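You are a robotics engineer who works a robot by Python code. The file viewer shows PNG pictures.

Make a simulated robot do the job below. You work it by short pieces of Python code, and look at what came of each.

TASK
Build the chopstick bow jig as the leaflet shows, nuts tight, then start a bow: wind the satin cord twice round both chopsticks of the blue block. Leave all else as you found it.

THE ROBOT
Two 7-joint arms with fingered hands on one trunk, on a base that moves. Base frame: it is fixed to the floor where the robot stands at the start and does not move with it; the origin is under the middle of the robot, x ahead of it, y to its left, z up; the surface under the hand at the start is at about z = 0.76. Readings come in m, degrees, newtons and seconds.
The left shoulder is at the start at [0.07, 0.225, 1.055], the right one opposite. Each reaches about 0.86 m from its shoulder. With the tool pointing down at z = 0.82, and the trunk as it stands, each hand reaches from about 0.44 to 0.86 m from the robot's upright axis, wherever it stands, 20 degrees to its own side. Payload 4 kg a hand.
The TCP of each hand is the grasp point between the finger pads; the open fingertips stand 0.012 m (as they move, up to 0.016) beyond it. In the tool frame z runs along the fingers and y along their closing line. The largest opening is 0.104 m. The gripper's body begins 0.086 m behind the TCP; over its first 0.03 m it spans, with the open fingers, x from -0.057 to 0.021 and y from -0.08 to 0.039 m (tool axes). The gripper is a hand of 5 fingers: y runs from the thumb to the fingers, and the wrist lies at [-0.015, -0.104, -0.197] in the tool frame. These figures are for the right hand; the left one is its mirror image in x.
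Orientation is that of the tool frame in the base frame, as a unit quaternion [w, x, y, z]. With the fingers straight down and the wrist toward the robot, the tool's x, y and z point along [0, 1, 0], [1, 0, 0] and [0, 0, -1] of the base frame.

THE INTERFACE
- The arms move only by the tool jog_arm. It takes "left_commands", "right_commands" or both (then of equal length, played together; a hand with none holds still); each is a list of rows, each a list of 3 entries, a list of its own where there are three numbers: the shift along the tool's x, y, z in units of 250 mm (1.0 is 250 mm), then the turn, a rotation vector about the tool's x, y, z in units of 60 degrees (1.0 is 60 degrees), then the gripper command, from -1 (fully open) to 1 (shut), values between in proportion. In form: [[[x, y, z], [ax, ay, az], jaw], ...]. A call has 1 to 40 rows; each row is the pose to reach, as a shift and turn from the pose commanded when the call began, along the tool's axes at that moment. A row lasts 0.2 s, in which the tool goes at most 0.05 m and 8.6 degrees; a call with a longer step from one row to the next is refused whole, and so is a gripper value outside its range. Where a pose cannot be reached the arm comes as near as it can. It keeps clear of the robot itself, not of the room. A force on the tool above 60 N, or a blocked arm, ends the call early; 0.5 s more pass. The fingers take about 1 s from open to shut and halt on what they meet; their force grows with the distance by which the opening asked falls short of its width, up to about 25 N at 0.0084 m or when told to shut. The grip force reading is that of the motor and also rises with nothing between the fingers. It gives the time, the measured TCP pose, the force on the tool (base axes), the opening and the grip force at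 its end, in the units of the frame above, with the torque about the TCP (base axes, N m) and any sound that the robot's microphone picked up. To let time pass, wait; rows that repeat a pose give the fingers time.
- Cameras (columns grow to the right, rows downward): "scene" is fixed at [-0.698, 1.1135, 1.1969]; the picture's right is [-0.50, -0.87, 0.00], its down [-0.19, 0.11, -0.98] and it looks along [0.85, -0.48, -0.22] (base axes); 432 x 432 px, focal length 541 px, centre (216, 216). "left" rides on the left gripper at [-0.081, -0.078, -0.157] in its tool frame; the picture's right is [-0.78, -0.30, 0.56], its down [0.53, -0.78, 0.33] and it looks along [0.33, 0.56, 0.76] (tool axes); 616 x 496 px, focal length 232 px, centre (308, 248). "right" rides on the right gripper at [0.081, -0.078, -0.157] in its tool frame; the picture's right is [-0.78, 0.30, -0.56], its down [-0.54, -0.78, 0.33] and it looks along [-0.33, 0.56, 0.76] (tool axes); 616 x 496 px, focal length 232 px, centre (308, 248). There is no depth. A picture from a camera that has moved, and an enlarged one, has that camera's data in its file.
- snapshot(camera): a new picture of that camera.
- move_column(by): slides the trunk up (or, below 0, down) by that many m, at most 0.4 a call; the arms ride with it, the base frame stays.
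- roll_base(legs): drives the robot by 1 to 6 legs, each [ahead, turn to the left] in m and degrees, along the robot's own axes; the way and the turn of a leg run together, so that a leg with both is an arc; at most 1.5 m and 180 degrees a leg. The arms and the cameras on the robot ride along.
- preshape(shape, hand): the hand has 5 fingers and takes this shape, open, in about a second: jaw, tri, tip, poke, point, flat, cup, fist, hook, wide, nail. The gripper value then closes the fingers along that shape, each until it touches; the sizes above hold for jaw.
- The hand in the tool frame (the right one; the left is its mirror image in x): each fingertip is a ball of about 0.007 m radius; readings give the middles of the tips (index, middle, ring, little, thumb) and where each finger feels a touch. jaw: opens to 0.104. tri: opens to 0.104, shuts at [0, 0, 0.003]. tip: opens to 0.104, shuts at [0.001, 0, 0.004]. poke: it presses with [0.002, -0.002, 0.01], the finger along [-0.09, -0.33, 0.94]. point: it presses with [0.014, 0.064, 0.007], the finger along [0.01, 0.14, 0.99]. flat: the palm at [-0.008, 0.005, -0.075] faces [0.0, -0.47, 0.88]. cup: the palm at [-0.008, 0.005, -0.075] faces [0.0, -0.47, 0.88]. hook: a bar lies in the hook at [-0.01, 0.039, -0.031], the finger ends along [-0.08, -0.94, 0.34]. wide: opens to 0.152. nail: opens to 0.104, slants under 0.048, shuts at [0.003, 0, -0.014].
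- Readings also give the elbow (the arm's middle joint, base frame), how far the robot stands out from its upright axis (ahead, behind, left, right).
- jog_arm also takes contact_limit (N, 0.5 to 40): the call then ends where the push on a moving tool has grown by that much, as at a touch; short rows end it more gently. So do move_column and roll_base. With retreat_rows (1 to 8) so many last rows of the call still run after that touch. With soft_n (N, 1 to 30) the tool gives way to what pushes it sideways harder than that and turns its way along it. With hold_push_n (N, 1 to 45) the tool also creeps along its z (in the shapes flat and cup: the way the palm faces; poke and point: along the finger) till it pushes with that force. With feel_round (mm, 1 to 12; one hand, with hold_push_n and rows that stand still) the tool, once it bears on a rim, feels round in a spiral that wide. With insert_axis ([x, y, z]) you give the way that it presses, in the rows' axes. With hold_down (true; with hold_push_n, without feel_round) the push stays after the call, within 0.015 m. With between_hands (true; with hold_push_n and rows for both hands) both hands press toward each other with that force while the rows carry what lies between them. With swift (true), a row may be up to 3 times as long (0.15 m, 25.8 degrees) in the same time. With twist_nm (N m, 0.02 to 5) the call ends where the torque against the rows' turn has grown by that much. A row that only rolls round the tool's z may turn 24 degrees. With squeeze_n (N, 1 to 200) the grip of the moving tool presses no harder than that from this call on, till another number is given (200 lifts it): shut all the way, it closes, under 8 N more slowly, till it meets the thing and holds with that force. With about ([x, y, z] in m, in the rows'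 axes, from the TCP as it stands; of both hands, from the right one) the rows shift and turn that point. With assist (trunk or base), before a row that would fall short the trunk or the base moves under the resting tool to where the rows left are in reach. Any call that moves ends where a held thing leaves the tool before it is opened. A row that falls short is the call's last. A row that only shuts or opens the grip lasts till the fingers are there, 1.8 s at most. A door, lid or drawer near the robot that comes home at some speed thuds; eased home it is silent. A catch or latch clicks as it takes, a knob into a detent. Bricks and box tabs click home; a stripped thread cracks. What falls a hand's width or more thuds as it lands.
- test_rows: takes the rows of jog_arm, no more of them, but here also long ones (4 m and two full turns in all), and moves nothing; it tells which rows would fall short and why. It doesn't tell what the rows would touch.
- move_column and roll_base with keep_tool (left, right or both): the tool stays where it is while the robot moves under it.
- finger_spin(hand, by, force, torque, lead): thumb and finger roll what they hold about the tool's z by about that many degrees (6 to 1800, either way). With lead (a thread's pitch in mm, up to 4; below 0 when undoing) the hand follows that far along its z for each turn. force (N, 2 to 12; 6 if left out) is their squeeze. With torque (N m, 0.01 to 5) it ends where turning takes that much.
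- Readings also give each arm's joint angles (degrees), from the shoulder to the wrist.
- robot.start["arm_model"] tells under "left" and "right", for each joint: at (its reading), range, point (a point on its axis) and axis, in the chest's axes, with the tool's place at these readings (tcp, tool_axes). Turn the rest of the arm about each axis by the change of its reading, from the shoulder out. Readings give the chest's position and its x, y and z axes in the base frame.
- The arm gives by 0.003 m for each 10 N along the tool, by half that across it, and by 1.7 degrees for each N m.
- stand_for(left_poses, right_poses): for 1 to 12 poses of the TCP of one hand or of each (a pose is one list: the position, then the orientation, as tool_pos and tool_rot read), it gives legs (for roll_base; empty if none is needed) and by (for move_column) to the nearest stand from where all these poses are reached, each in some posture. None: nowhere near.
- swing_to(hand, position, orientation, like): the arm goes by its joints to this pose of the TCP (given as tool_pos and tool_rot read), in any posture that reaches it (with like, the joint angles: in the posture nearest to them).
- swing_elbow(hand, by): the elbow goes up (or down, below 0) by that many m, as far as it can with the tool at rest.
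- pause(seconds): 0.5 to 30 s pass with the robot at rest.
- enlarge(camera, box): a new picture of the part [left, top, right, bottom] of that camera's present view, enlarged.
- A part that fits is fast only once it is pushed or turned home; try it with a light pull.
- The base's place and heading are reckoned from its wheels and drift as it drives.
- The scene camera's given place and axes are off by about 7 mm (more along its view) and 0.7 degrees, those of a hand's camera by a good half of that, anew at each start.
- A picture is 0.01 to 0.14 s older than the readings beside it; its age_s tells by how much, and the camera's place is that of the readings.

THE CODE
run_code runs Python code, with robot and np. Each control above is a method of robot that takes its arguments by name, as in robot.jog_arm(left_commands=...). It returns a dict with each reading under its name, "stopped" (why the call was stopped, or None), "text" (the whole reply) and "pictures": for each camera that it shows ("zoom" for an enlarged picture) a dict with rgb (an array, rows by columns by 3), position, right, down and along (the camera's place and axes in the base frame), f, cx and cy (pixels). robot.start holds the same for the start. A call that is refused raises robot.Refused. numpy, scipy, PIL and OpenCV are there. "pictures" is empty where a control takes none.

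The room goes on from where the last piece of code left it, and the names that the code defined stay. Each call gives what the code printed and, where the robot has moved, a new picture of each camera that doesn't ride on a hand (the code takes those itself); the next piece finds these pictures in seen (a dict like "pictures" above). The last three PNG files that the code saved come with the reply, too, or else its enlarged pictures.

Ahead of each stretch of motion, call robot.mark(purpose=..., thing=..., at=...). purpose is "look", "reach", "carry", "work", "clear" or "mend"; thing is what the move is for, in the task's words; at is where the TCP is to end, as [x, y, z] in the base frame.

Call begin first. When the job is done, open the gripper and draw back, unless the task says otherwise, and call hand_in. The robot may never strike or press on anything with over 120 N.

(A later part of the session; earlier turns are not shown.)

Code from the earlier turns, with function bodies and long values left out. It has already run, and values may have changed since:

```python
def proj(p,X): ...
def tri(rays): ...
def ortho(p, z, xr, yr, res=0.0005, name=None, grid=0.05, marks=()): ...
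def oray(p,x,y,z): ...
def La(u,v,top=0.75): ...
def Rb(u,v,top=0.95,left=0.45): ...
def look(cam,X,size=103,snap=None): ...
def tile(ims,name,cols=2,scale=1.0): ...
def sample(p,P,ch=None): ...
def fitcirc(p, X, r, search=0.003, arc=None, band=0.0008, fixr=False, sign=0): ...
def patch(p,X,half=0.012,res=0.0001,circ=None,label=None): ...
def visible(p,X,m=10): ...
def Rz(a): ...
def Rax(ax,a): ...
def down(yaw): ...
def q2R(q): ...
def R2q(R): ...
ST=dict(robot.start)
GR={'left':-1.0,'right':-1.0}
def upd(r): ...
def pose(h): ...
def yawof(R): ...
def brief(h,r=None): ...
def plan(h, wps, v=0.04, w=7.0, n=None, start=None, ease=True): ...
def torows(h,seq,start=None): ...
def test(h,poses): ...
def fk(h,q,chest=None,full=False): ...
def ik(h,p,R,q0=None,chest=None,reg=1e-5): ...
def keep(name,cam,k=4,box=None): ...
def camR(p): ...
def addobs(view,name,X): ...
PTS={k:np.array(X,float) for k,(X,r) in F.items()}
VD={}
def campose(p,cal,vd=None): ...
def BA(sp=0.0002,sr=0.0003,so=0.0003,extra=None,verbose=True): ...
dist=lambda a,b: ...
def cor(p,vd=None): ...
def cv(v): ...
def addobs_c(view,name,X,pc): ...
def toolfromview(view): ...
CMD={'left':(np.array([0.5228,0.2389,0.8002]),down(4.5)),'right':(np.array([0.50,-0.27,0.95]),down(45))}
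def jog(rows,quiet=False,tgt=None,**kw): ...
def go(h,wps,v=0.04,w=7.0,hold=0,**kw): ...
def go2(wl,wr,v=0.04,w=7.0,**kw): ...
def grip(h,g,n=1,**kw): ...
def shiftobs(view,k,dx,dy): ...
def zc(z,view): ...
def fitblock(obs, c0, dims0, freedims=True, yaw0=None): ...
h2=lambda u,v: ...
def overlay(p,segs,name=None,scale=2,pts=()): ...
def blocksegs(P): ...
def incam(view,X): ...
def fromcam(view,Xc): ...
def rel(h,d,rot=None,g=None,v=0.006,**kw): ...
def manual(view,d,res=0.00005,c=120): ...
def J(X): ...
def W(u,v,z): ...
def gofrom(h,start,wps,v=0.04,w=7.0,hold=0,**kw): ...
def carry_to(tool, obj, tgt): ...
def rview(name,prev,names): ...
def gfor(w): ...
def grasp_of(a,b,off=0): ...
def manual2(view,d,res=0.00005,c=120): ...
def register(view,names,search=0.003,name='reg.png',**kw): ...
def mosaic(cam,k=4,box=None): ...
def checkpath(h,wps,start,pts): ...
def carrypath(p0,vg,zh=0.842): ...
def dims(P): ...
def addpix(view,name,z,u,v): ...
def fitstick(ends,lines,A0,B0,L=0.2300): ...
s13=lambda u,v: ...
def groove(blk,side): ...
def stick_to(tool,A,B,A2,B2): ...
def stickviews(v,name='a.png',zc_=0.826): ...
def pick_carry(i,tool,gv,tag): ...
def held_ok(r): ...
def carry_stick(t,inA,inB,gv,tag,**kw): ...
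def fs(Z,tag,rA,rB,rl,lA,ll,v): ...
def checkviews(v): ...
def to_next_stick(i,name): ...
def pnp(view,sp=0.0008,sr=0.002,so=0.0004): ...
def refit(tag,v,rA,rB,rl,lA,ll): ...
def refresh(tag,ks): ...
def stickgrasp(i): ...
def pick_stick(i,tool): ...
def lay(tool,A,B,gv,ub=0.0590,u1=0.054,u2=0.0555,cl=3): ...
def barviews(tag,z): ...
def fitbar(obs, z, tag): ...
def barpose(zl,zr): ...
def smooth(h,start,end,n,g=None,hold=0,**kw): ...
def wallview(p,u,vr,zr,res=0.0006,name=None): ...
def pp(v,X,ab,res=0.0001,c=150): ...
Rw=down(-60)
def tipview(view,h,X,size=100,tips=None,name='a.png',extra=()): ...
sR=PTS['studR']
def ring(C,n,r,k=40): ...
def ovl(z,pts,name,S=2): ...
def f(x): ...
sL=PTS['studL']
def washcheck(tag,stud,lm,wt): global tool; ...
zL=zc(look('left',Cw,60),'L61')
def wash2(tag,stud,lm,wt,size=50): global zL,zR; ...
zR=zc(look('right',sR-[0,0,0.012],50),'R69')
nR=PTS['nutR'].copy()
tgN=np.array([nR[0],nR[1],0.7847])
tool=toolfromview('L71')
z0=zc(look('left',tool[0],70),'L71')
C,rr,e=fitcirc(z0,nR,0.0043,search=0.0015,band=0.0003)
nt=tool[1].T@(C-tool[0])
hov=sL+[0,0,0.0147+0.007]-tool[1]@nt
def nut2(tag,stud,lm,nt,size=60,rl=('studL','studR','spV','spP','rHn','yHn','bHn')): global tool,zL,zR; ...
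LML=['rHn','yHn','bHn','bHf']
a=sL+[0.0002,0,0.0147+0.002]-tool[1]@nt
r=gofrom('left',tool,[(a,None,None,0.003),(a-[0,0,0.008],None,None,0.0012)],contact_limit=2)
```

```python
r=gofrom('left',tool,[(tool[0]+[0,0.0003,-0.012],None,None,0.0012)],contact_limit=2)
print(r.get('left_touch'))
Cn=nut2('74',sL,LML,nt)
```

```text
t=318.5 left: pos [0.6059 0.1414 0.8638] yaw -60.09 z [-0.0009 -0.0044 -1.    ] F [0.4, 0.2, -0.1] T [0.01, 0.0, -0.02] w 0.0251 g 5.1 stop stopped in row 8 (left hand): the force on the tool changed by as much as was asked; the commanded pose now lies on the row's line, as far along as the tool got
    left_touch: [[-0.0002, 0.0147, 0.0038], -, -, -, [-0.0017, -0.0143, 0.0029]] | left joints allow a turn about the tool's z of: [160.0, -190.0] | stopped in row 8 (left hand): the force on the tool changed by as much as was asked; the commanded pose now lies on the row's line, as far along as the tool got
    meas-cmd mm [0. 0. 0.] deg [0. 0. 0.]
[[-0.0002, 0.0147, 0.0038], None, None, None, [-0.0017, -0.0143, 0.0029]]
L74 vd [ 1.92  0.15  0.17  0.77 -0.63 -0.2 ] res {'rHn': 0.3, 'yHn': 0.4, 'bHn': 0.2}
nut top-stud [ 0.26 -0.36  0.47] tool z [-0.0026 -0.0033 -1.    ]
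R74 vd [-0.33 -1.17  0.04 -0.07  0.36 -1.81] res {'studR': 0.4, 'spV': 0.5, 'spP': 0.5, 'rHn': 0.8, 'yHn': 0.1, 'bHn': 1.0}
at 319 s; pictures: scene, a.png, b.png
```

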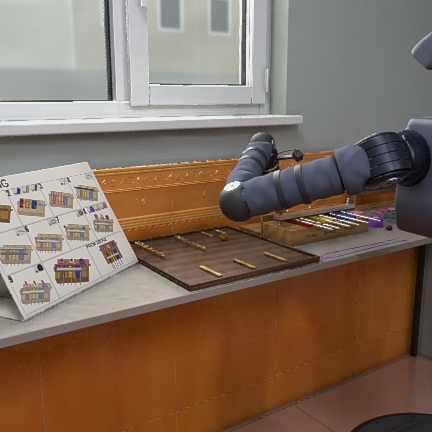

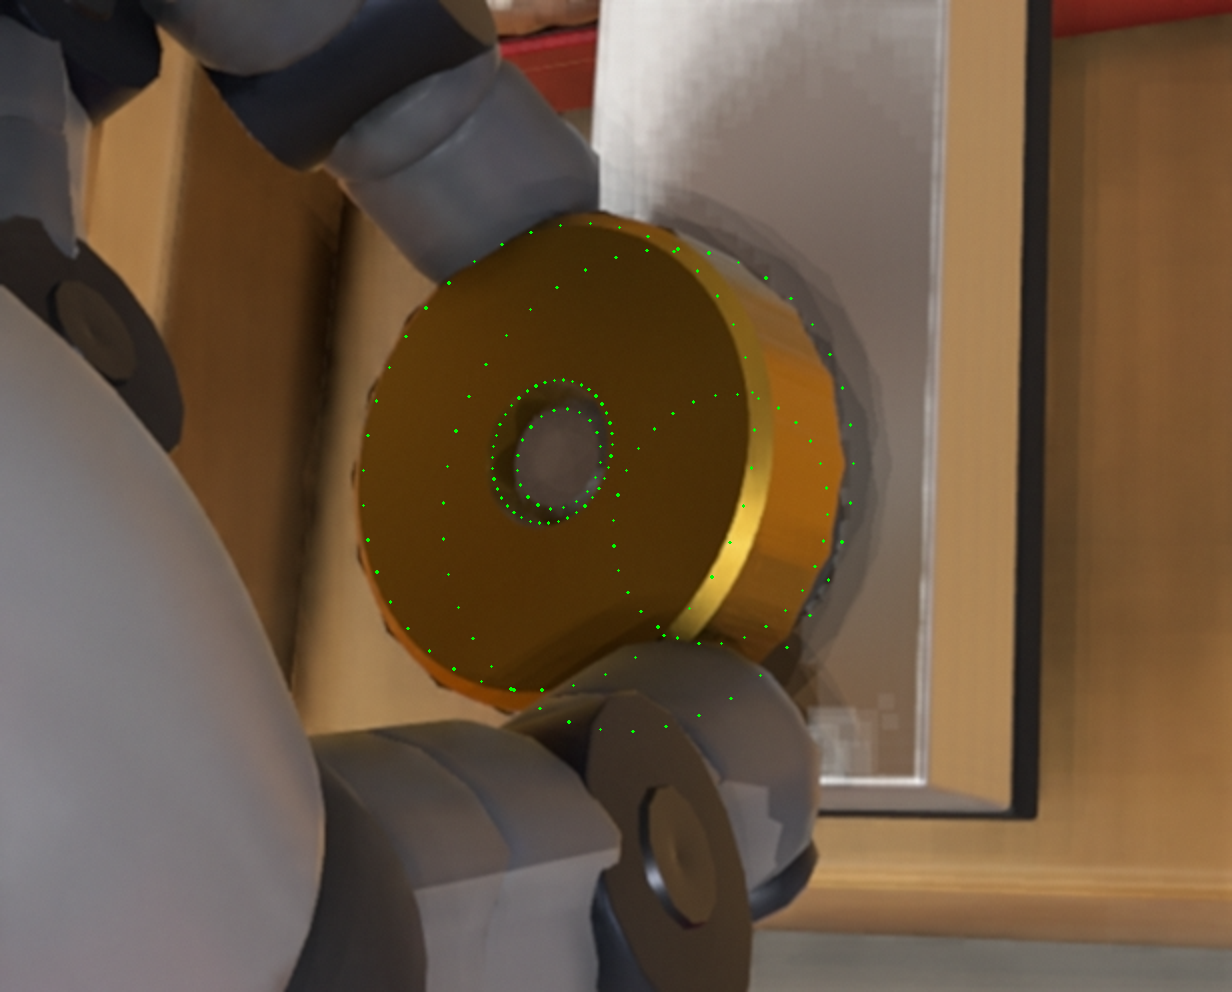

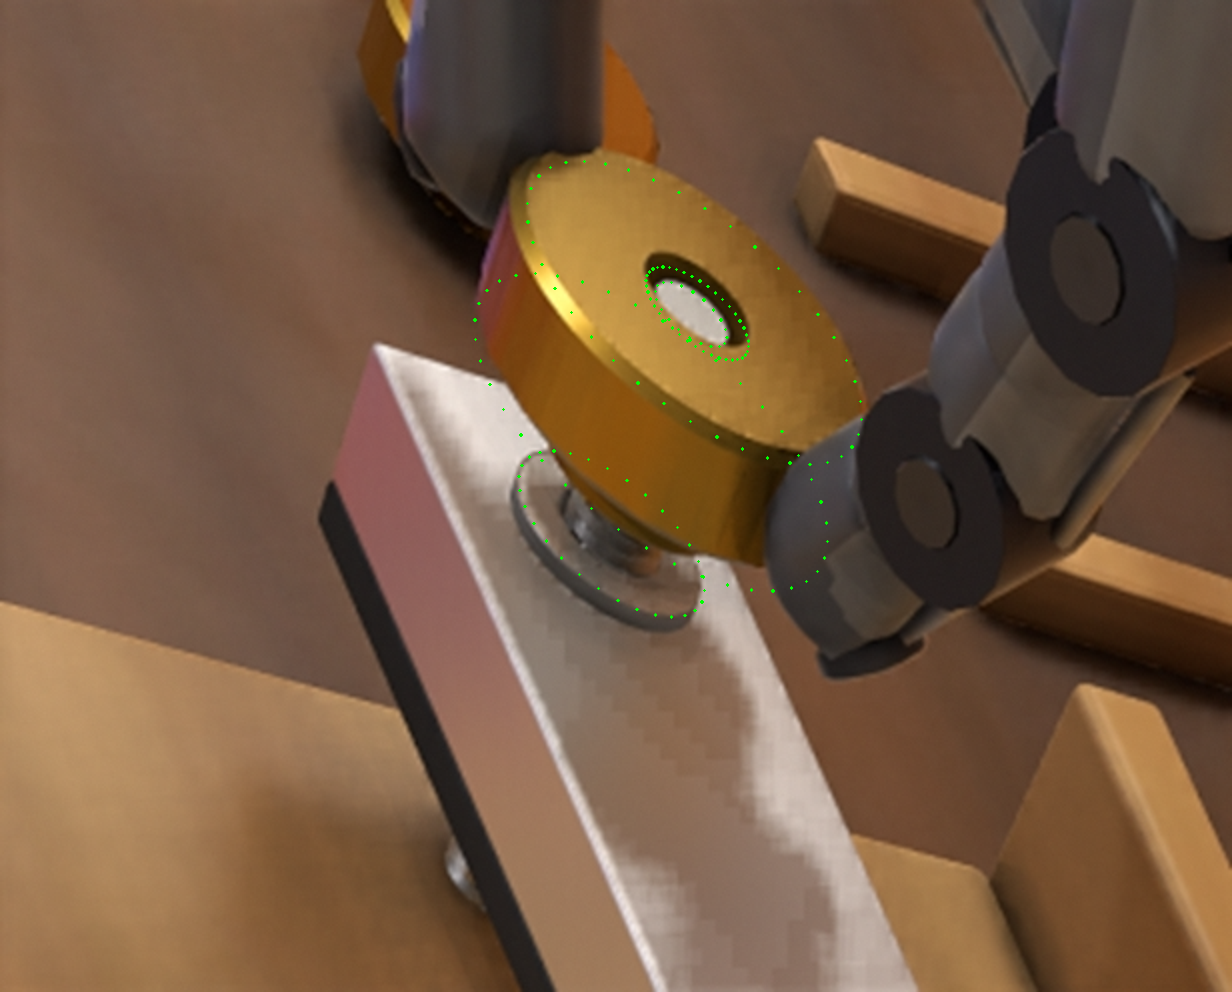

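```python
robot.mark(purpose='work',thing='thumb nut',at=[float(sL[0]),float(sL[1]),0.859])
r=upd(robot.finger_spin(hand='left',by=720,lead=1.25,torque=0.1))
print(r['text'])
CMD['left']=pose('left')
Cn=nut2('75',sL,LML,nt)
```

```text
time_s: 358.4
left_tool_pos: [0.6049, 0.1404, 0.8619]
left_tool_rot: [0.001, 0.966, 0.258, -0.001]
left_ft_force: [-0.4, 0.1, -0.2]
left_wrist_torque: [0.01, -0.03, 0.01]
left_width: 0.0345
left_grasp_force: 0.0
left_shape: tip
left_fingertips: [[-0.0007, 0.0241, 0.0041], [0.0077, -0.0033, -0.0498], [0.0251, -0.0063, -0.0578], [0.0369, -0.0085, -0.0636], [0.0008, -0.0247, 0.0032]]
left_joint angles: [61.2, 44.8, -51.1, 103.5, 80.7, -74.5, -10.8]
left_elbow: [0.3626, 0.443, 0.9544]
right_tool_pos: [0.4962, -0.2709, 0.9505]
right_tool_rot: [0.0, 0.382, 0.924, 0.0]
right_ft_force: [-1.2, -0.1, -0.6]
right_wrist_torque: [0.02, -0.02, 0.02]
right_width: 0.1034
right_grasp_force: 0.1
right_shape: jaw
right_fingertips: [[0.0059, 0.0581, 0.003], [-0.0109, 0.0593, 0.0041], [-0.0286, 0.0591, 0.0], [-0.0426, 0.0566, -0.0193], [-0.0001, -0.059, 0.0019]]
right_joint angles: [72.5, 80.1, -53.0, 124.5, 99.0, -71.0, -0.1]
right_elbow: [0.2122, -0.5479, 1.0496]
trunk travel left (down, up): [-0.555, 0.385]
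robot x, y, heading: [0.0644, 0.0, 0.1]
stands out: [0.602, 0.27, 0.527, 0.619]
chest position: [0.0693, -0.0005, 1.059]
chest axes: [[1.0, -0.0012, -0.0002], [0.0012, 1.0, 0.0001], [0.0002, -0.0001, 1.0]]
fingers rolled: 718.0
strokes: 20
L75 vd [ 2.03  0.25  0.46  2.22 -0.2  -0.96] res {'rHn': 0.7, 'yHn': 0.7, 'bHn': 0.5, 'bHf': 0.5}
nut top-stud [-0.12 -0.88 -2.03] tool z [-0.0026 -0.0035 -1.    ]
R75 vd [-0.52 -1.19  0.2  -0.12  0.4  -1.8 ] res {'studR': 0.4, 'spV': 0.6, 'spP': 0.6, 'rHn': 0.8, 'yHn': 0.1, 'bHn': 1.1}
at 358 s; pictures: scene, a.png, b.png
```

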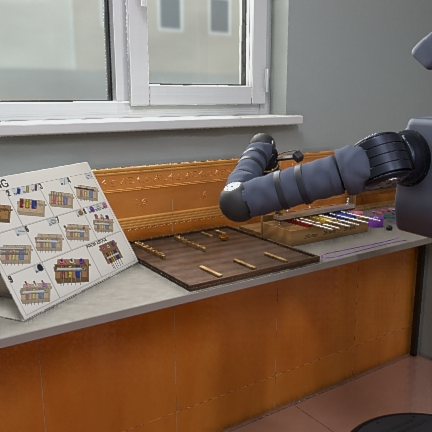

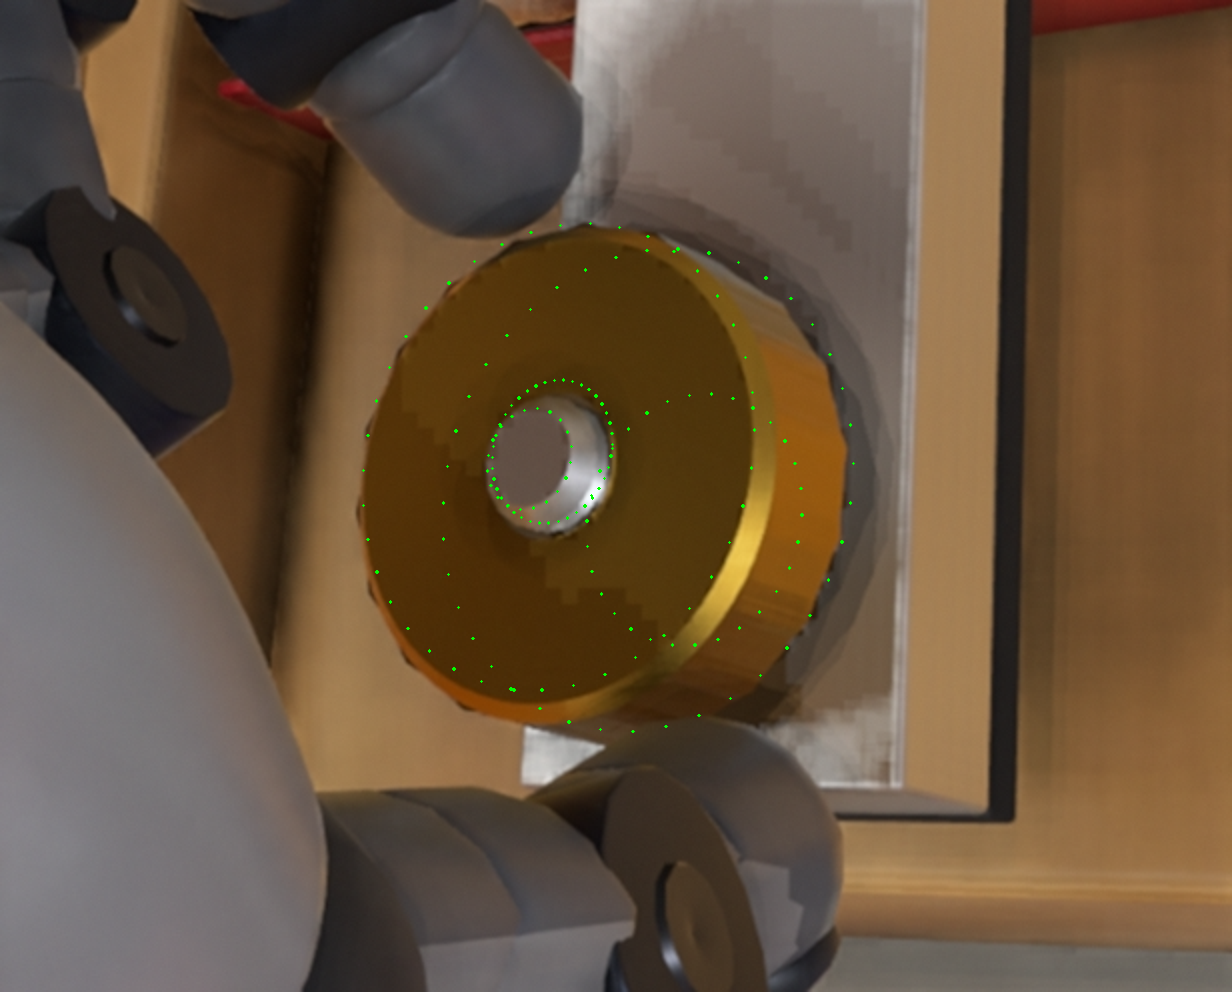

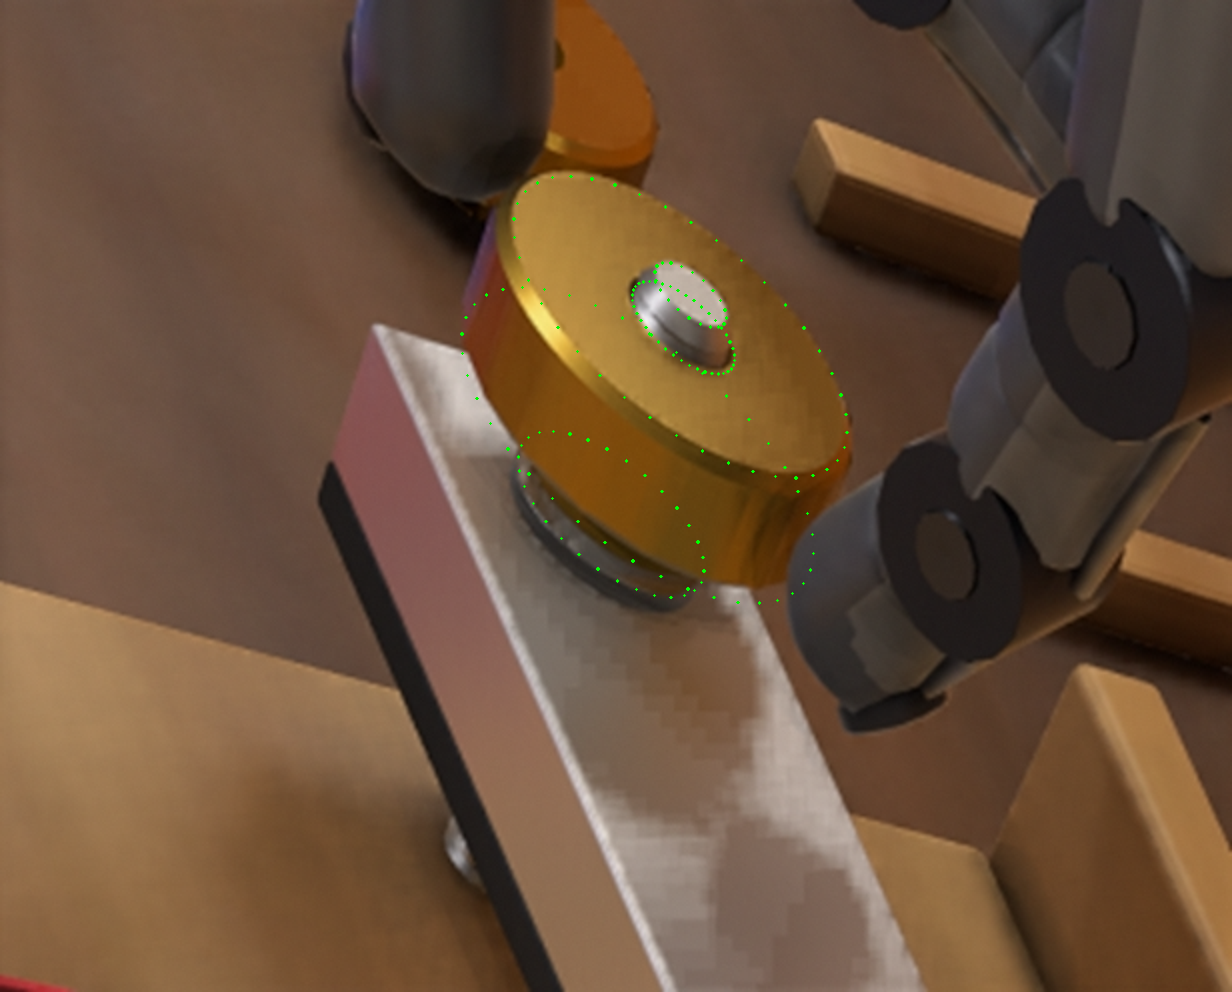

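```python
r=upd(robot.finger_spin(hand='left',by=1000,lead=1.25,torque=0.1))
print([l for l in r['text'].split('\n') if l.startswith(('time','left_tool_pos','left_width','left_wrist','left_ft'))], r['text'].split('chest axes')[1][70:])
CMD['left']=pose('left')
Cn=nut2('76',sL,LML,nt)
```

```text
['time_s: 417.8', 'left_tool_pos: [0.6057, 0.1408, 0.857]', 'left_ft_force: [0.0, 0.5, -0.2]', 'left_wrist_torque: [-0.01, 0.0, 0.01]', 'left_width: 0.0322'] .0]]
fingers rolled: 999.0
strokes: 29
L76 vd [ 1.15 -0.31  0.19  0.53 -0.43 -0.6 ] res {'rHn': 0.3, 'yHn': 0.4, 'bHn': 0.1}
nut top-stud [-0.28 -0.52 -4.88] tool z [-0.0012 -0.0023 -1.    ]
R76 vd [-0.29 -1.24  0.11  0.01  0.54 -1.75] res {'studR': 0.8, 'spV': 0.5, 'spP': 0.7, 'rHn': 1.0, 'yHn': 0.2, 'bHn': 1.3}
at 418 s; pictures: scene, a.png, b.png
```

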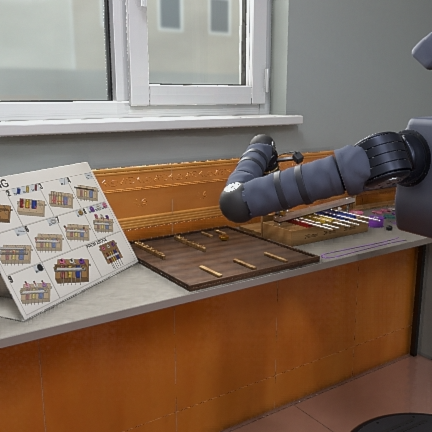

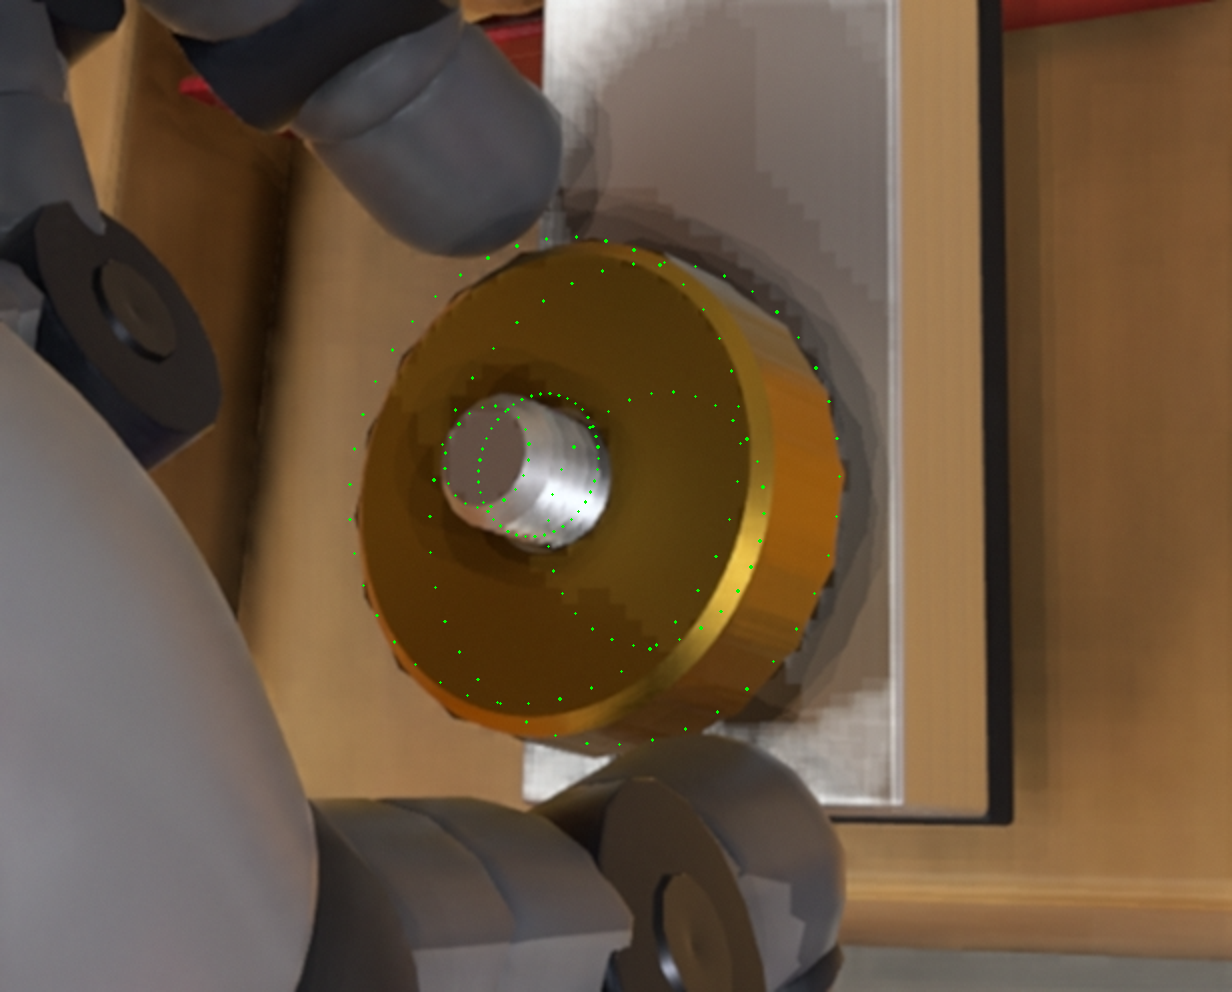

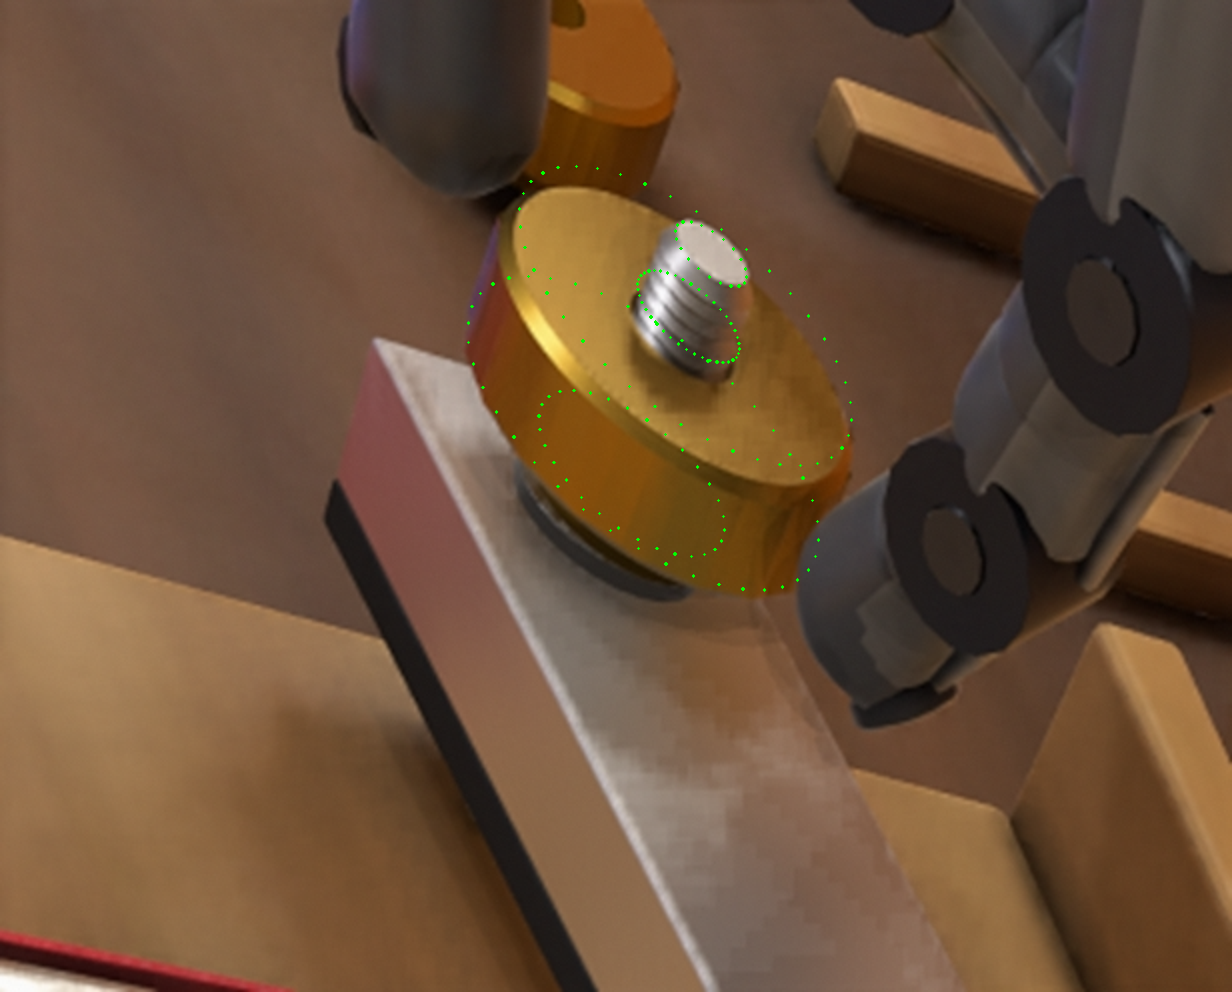

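```python
z=zc(look('right',sR,70),'R76'); ovl(z,np.vstack([ring(sR,[0,0,1],0.003,20),ring(sR-[0,0,0.0187],[0,0,1],0.008,30)]),'a.png')
z=zc(look('right',W(0,0,0.84),250),'R76'); ovl(z,[],'b.png')
z=look('scene',W(0,0,0.84),110); ovl(z,[],'c.png')
```

```text
at 418 s; pictures: a.png, b.png, c.png
```

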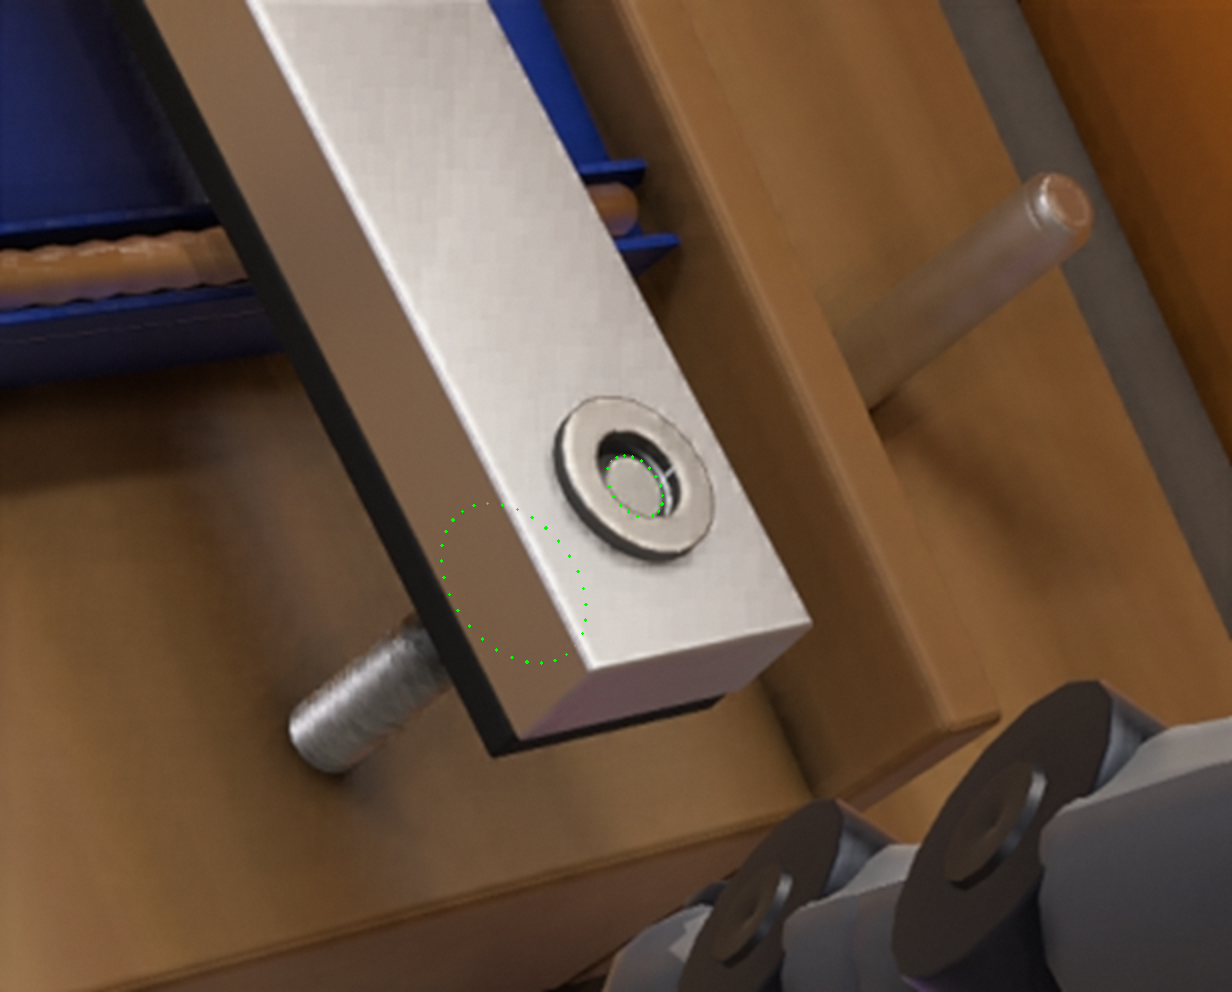

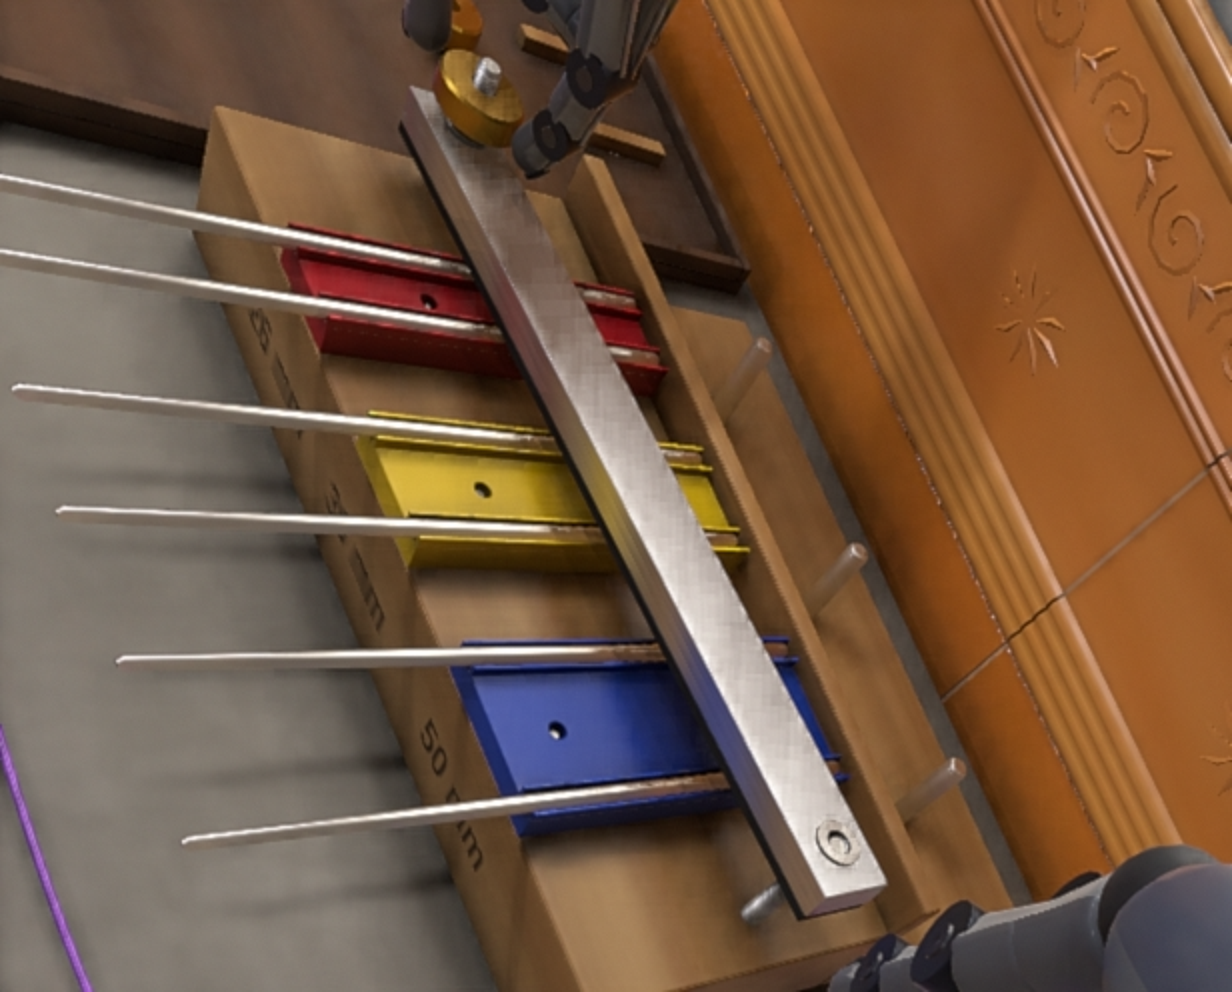

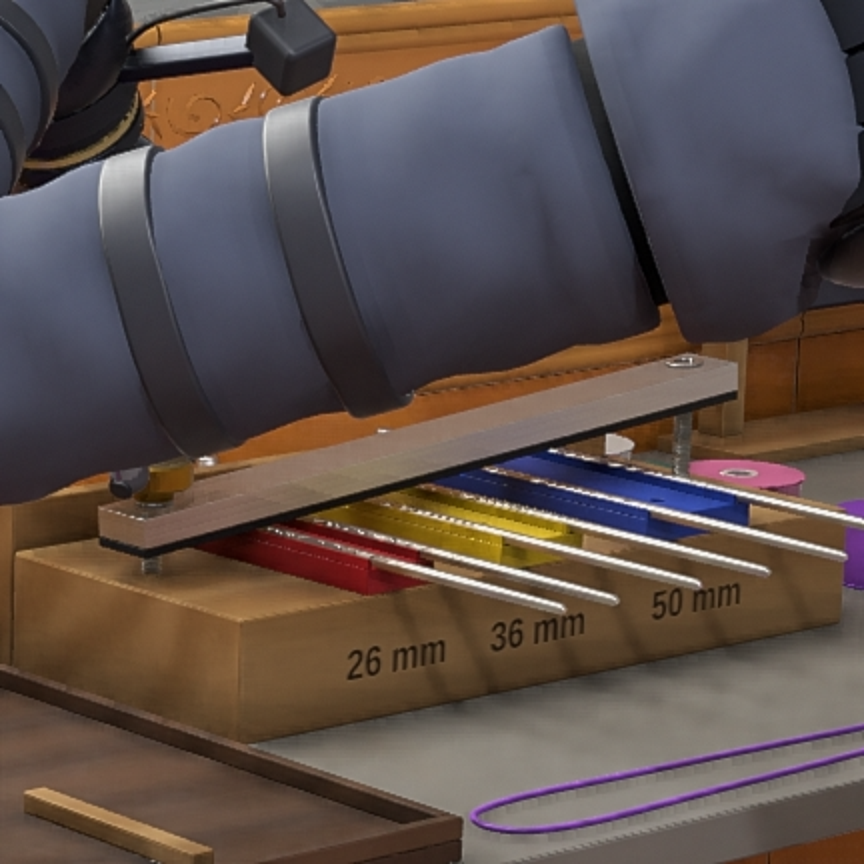

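```python
def rightend(tag):
    keep('R'+tag,'right'); VD['R'+tag]=np.zeros(6); register('R'+tag,['studR','spV','spP','rHn','yHn','bHn'],name=None,sp=0.002,sr=0.002)
    z=zc(look('right',sR-[0,0,0.01],60),'R'+tag)
    best=[]
    for zz in np.arange(0.845,0.868,0.00025):
        C=np.array([sR[0],sR[1],zz]); D=ring(np.zeros(3),[0,0,1],1,72)
        g=np.arange(-0.0005,0.00051,0.00025)
        sc=max(np.sqrt(np.linalg.norm(sample(z,C+[a,b,0]+D*0.0083)-sample(z,C+[a,b,0]+D*0.0076),axis=-1)).mean() for a in g[2:3] for b in g[2:3])
        best.append((sc,zz))
    zz=max(best)[1]; print('right washer top z',zz)
    ovl(z,np.vstack([ring(np.array([sR[0],sR[1],zz]),[0,0,1],0.008),ring(sR-[0,0,0.0187],[0,0,1],0.008,20)]),'c.png'); return zz
rightend('77')
robot.mark(purpose='mend',thing='thumb nut',at=[float(sL[0]),float(sL[1]),0.861])
r=upd(robot.finger_spin(hand='left',by=-700,lead=-1.5))
print([l for l in r['text'].split('\n') if l.startswith(('time','left_tool_pos','left_width','left_wrist','left_ft'))], r['text'].split('chest axes')[1][70:])
CMD['left']=pose('left')
Cn=nut2('78',sL,LML,nt)
rightend('78')
```

```text
R77 vd [-0.3  -1.22  0.13 -0.02  0.52 -1.79] res {'studR': 0.8, 'spV': 0.5, 'spP': 0.7, 'rHn': 1.0, 'yHn': 0.1, 'bHn': 1.3}
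right washer top z 0.8652499999999977
['time_s: 459.6', 'left_tool_pos: [0.6058, 0.1442, 0.8703]', 'left_ft_force: [-1.2, 1.1, 1.7]', 'left_wrist_torque: [-0.01, 0.0, -0.01]', 'left_width: 0.004'] ngers rolled: -415.0
strokes: 4
stopped: the grip shut on nothing
L78 vd [ 0.56  0.12 -0.02  1.5   0.32  0.55] res {'rHn': 0.4, 'yHn': 0.6, 'bHn': 0.3, 'bHf': 0.6}
nut top-stud [-0.75  1.24  6.8 ] tool z [-0.008  -0.0145 -0.9999]
R78 vd [-0.4  -1.3   0.09 -0.02  0.38 -1.67] res {'studR': 0.6, 'spV': 0.5, 'spP': 0.5, 'rHn': 0.5, 'yHn': 0.3, 'bHn': 1.3}
R78 vd [-0.4  -1.29  0.09 -0.02  0.38 -1.67] res {'studR': 0.6, 'spV': 0.4, 'spP': 0.5, 'rHn': 0.6, 'yHn': 0.3, 'bHn': 1.3}
right washer top z 0.8587499999999985
at 460 s; pictures: scene, a.png, b.png, c.png
```

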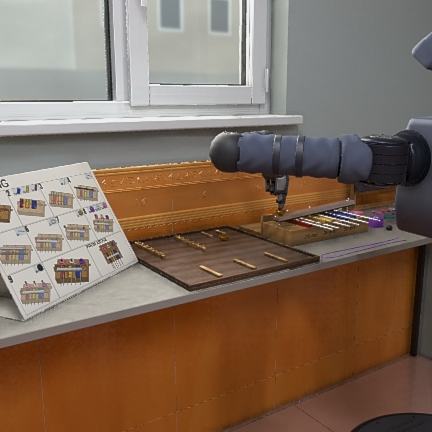

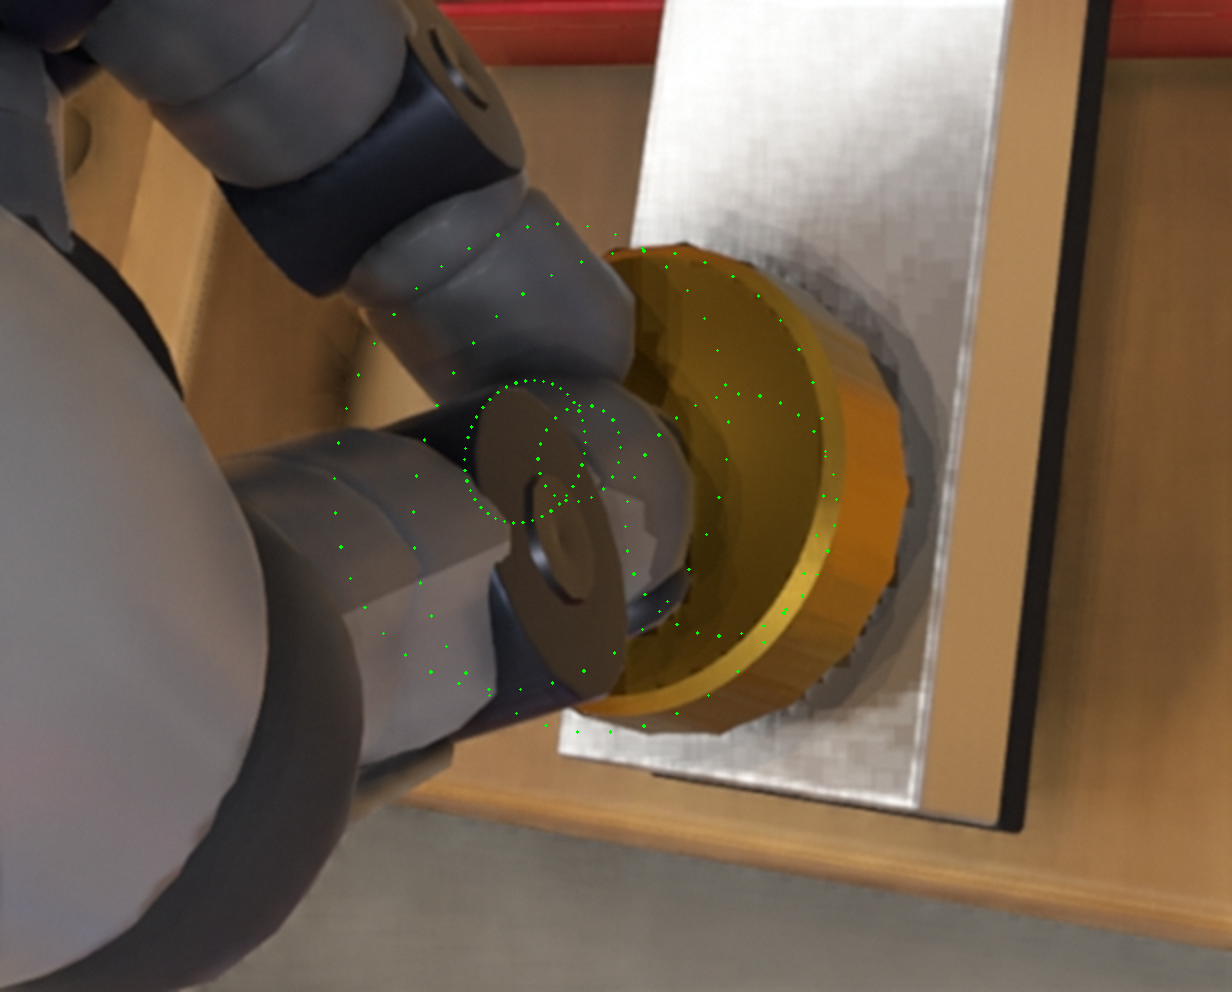

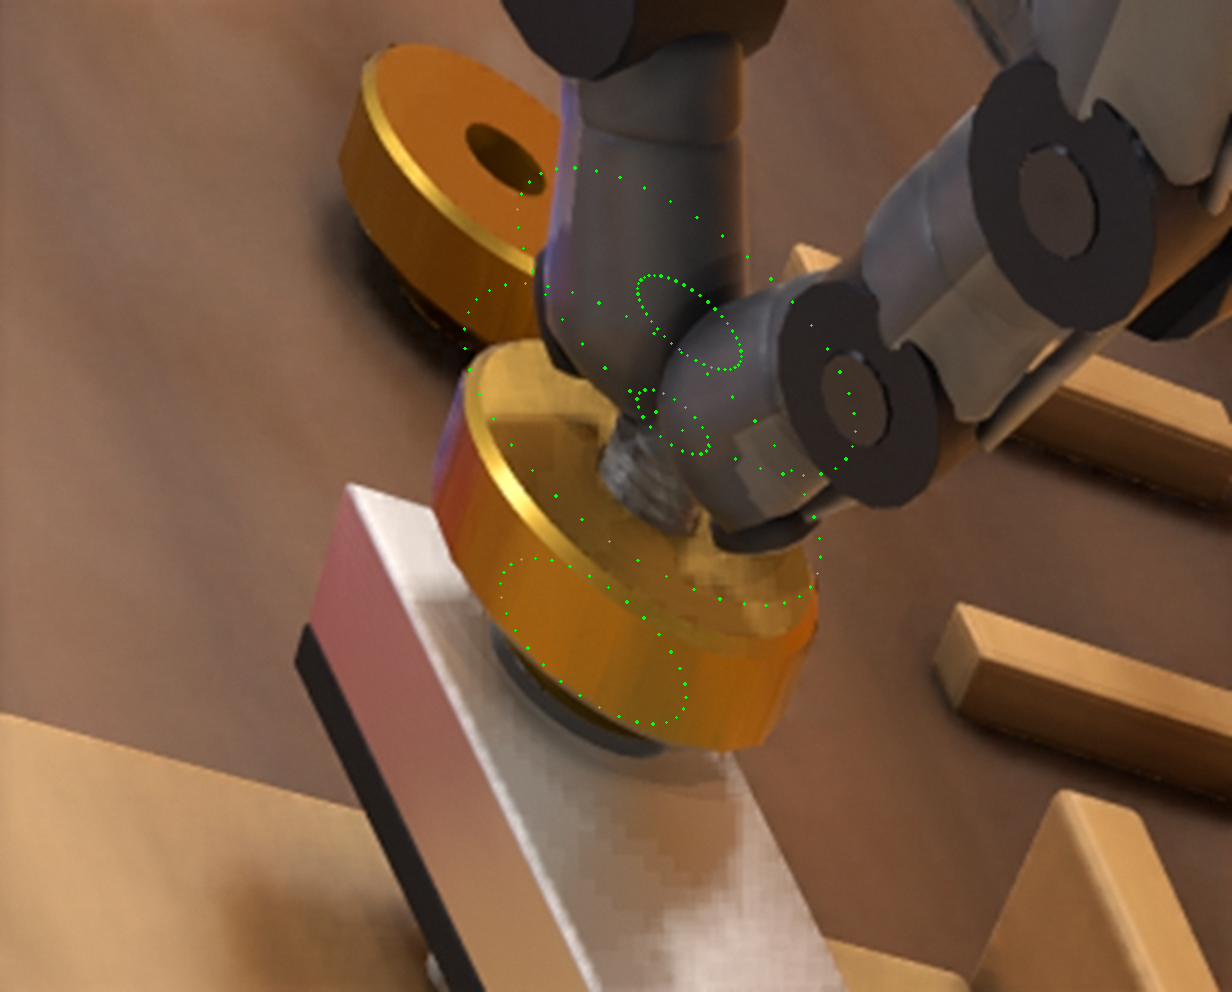

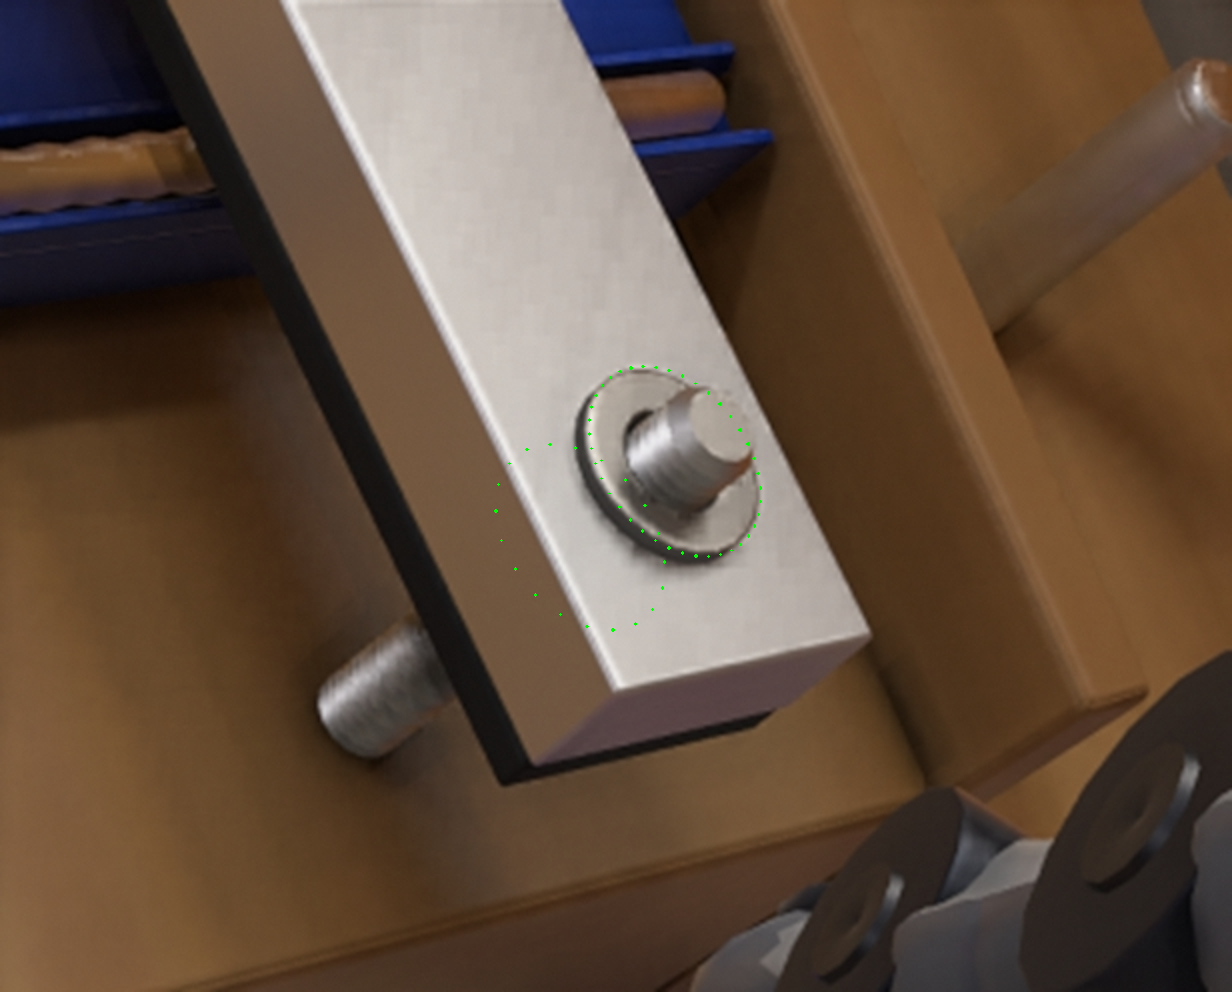

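```python
print(tool[0],yawof(tool[1]),ST['left_joint angles'],ST['left_elbow'])
GR['left']=1.0
r=grip('left',gfor(0.04),n=1)
Rn=down(yawof(tool[1]))
a=np.array([sL[0],sL[1],0.8598])
r=gofrom('left',tool,[(a+[0,0,0.008],Rn,None,0.003),(a,Rn,gfor(0.037),0.004)],contact_limit=3)
Cn=nut2('79',sL,LML,nt)
```

```text
[0.6066 0.1431 0.8709] -53.05170711521371 [93.4, 52.7, -93.2, 106.0, 92.5, -51.6, 0.3] [0.3564, 0.4751, 1.0707]
t=460.8 left: pos [0.605  0.1442 0.8692] yaw -52.91 z [-0.0076 -0.0152 -0.9999] F [0.1, 0.0, 0.7] T [-0.01, 0.01, 0.0] w 0.0418 g 0.0 stop None
    left_mean force: [-0.25, -0.15, 0.7] | right_mean force: [-0.13, 0.14, -0.27] | left joints allow a turn about the tool's z of: [160.0, -170.0]
    meas-cmd mm [-0.8  0.  -1.1] deg [0. 0. 0.]
t=462.3 left: pos [0.6058 0.1429 0.8584] yaw -53.02 z [-0.0019 -0.0006 -1.    ] F [-0.6, 0.5, 0.4] T [0.01, 0.03, 0.04] w 0.0381 g 0.0 stop None
    left joints allow a turn about the tool's z of: [170.0, -170.0]
    meas-cmd mm [-1.1  0.  -0.8] deg [ 0.    0.13 -0.11]
L79 vd [ 0.7  -0.93 -0.62  1.31 -0.2  -0.63] res {'rHn': 0.4, 'yHn': 0.6, 'bHn': 0.5}
nut top-stud [ 0.82 -0.03 -4.33] tool z [-0.0002 -0.0016 -1.    ]
R79 vd [-0.47 -1.19  0.17 -0.31  0.33 -1.98] res {'studR': 0.7, 'spV': 0.6, 'spP': 0.5, 'rHn': 1.0, 'yHn': 0.1, 'bHn': 1.1}
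at 462 s; pictures: scene, a.png, b.png
```

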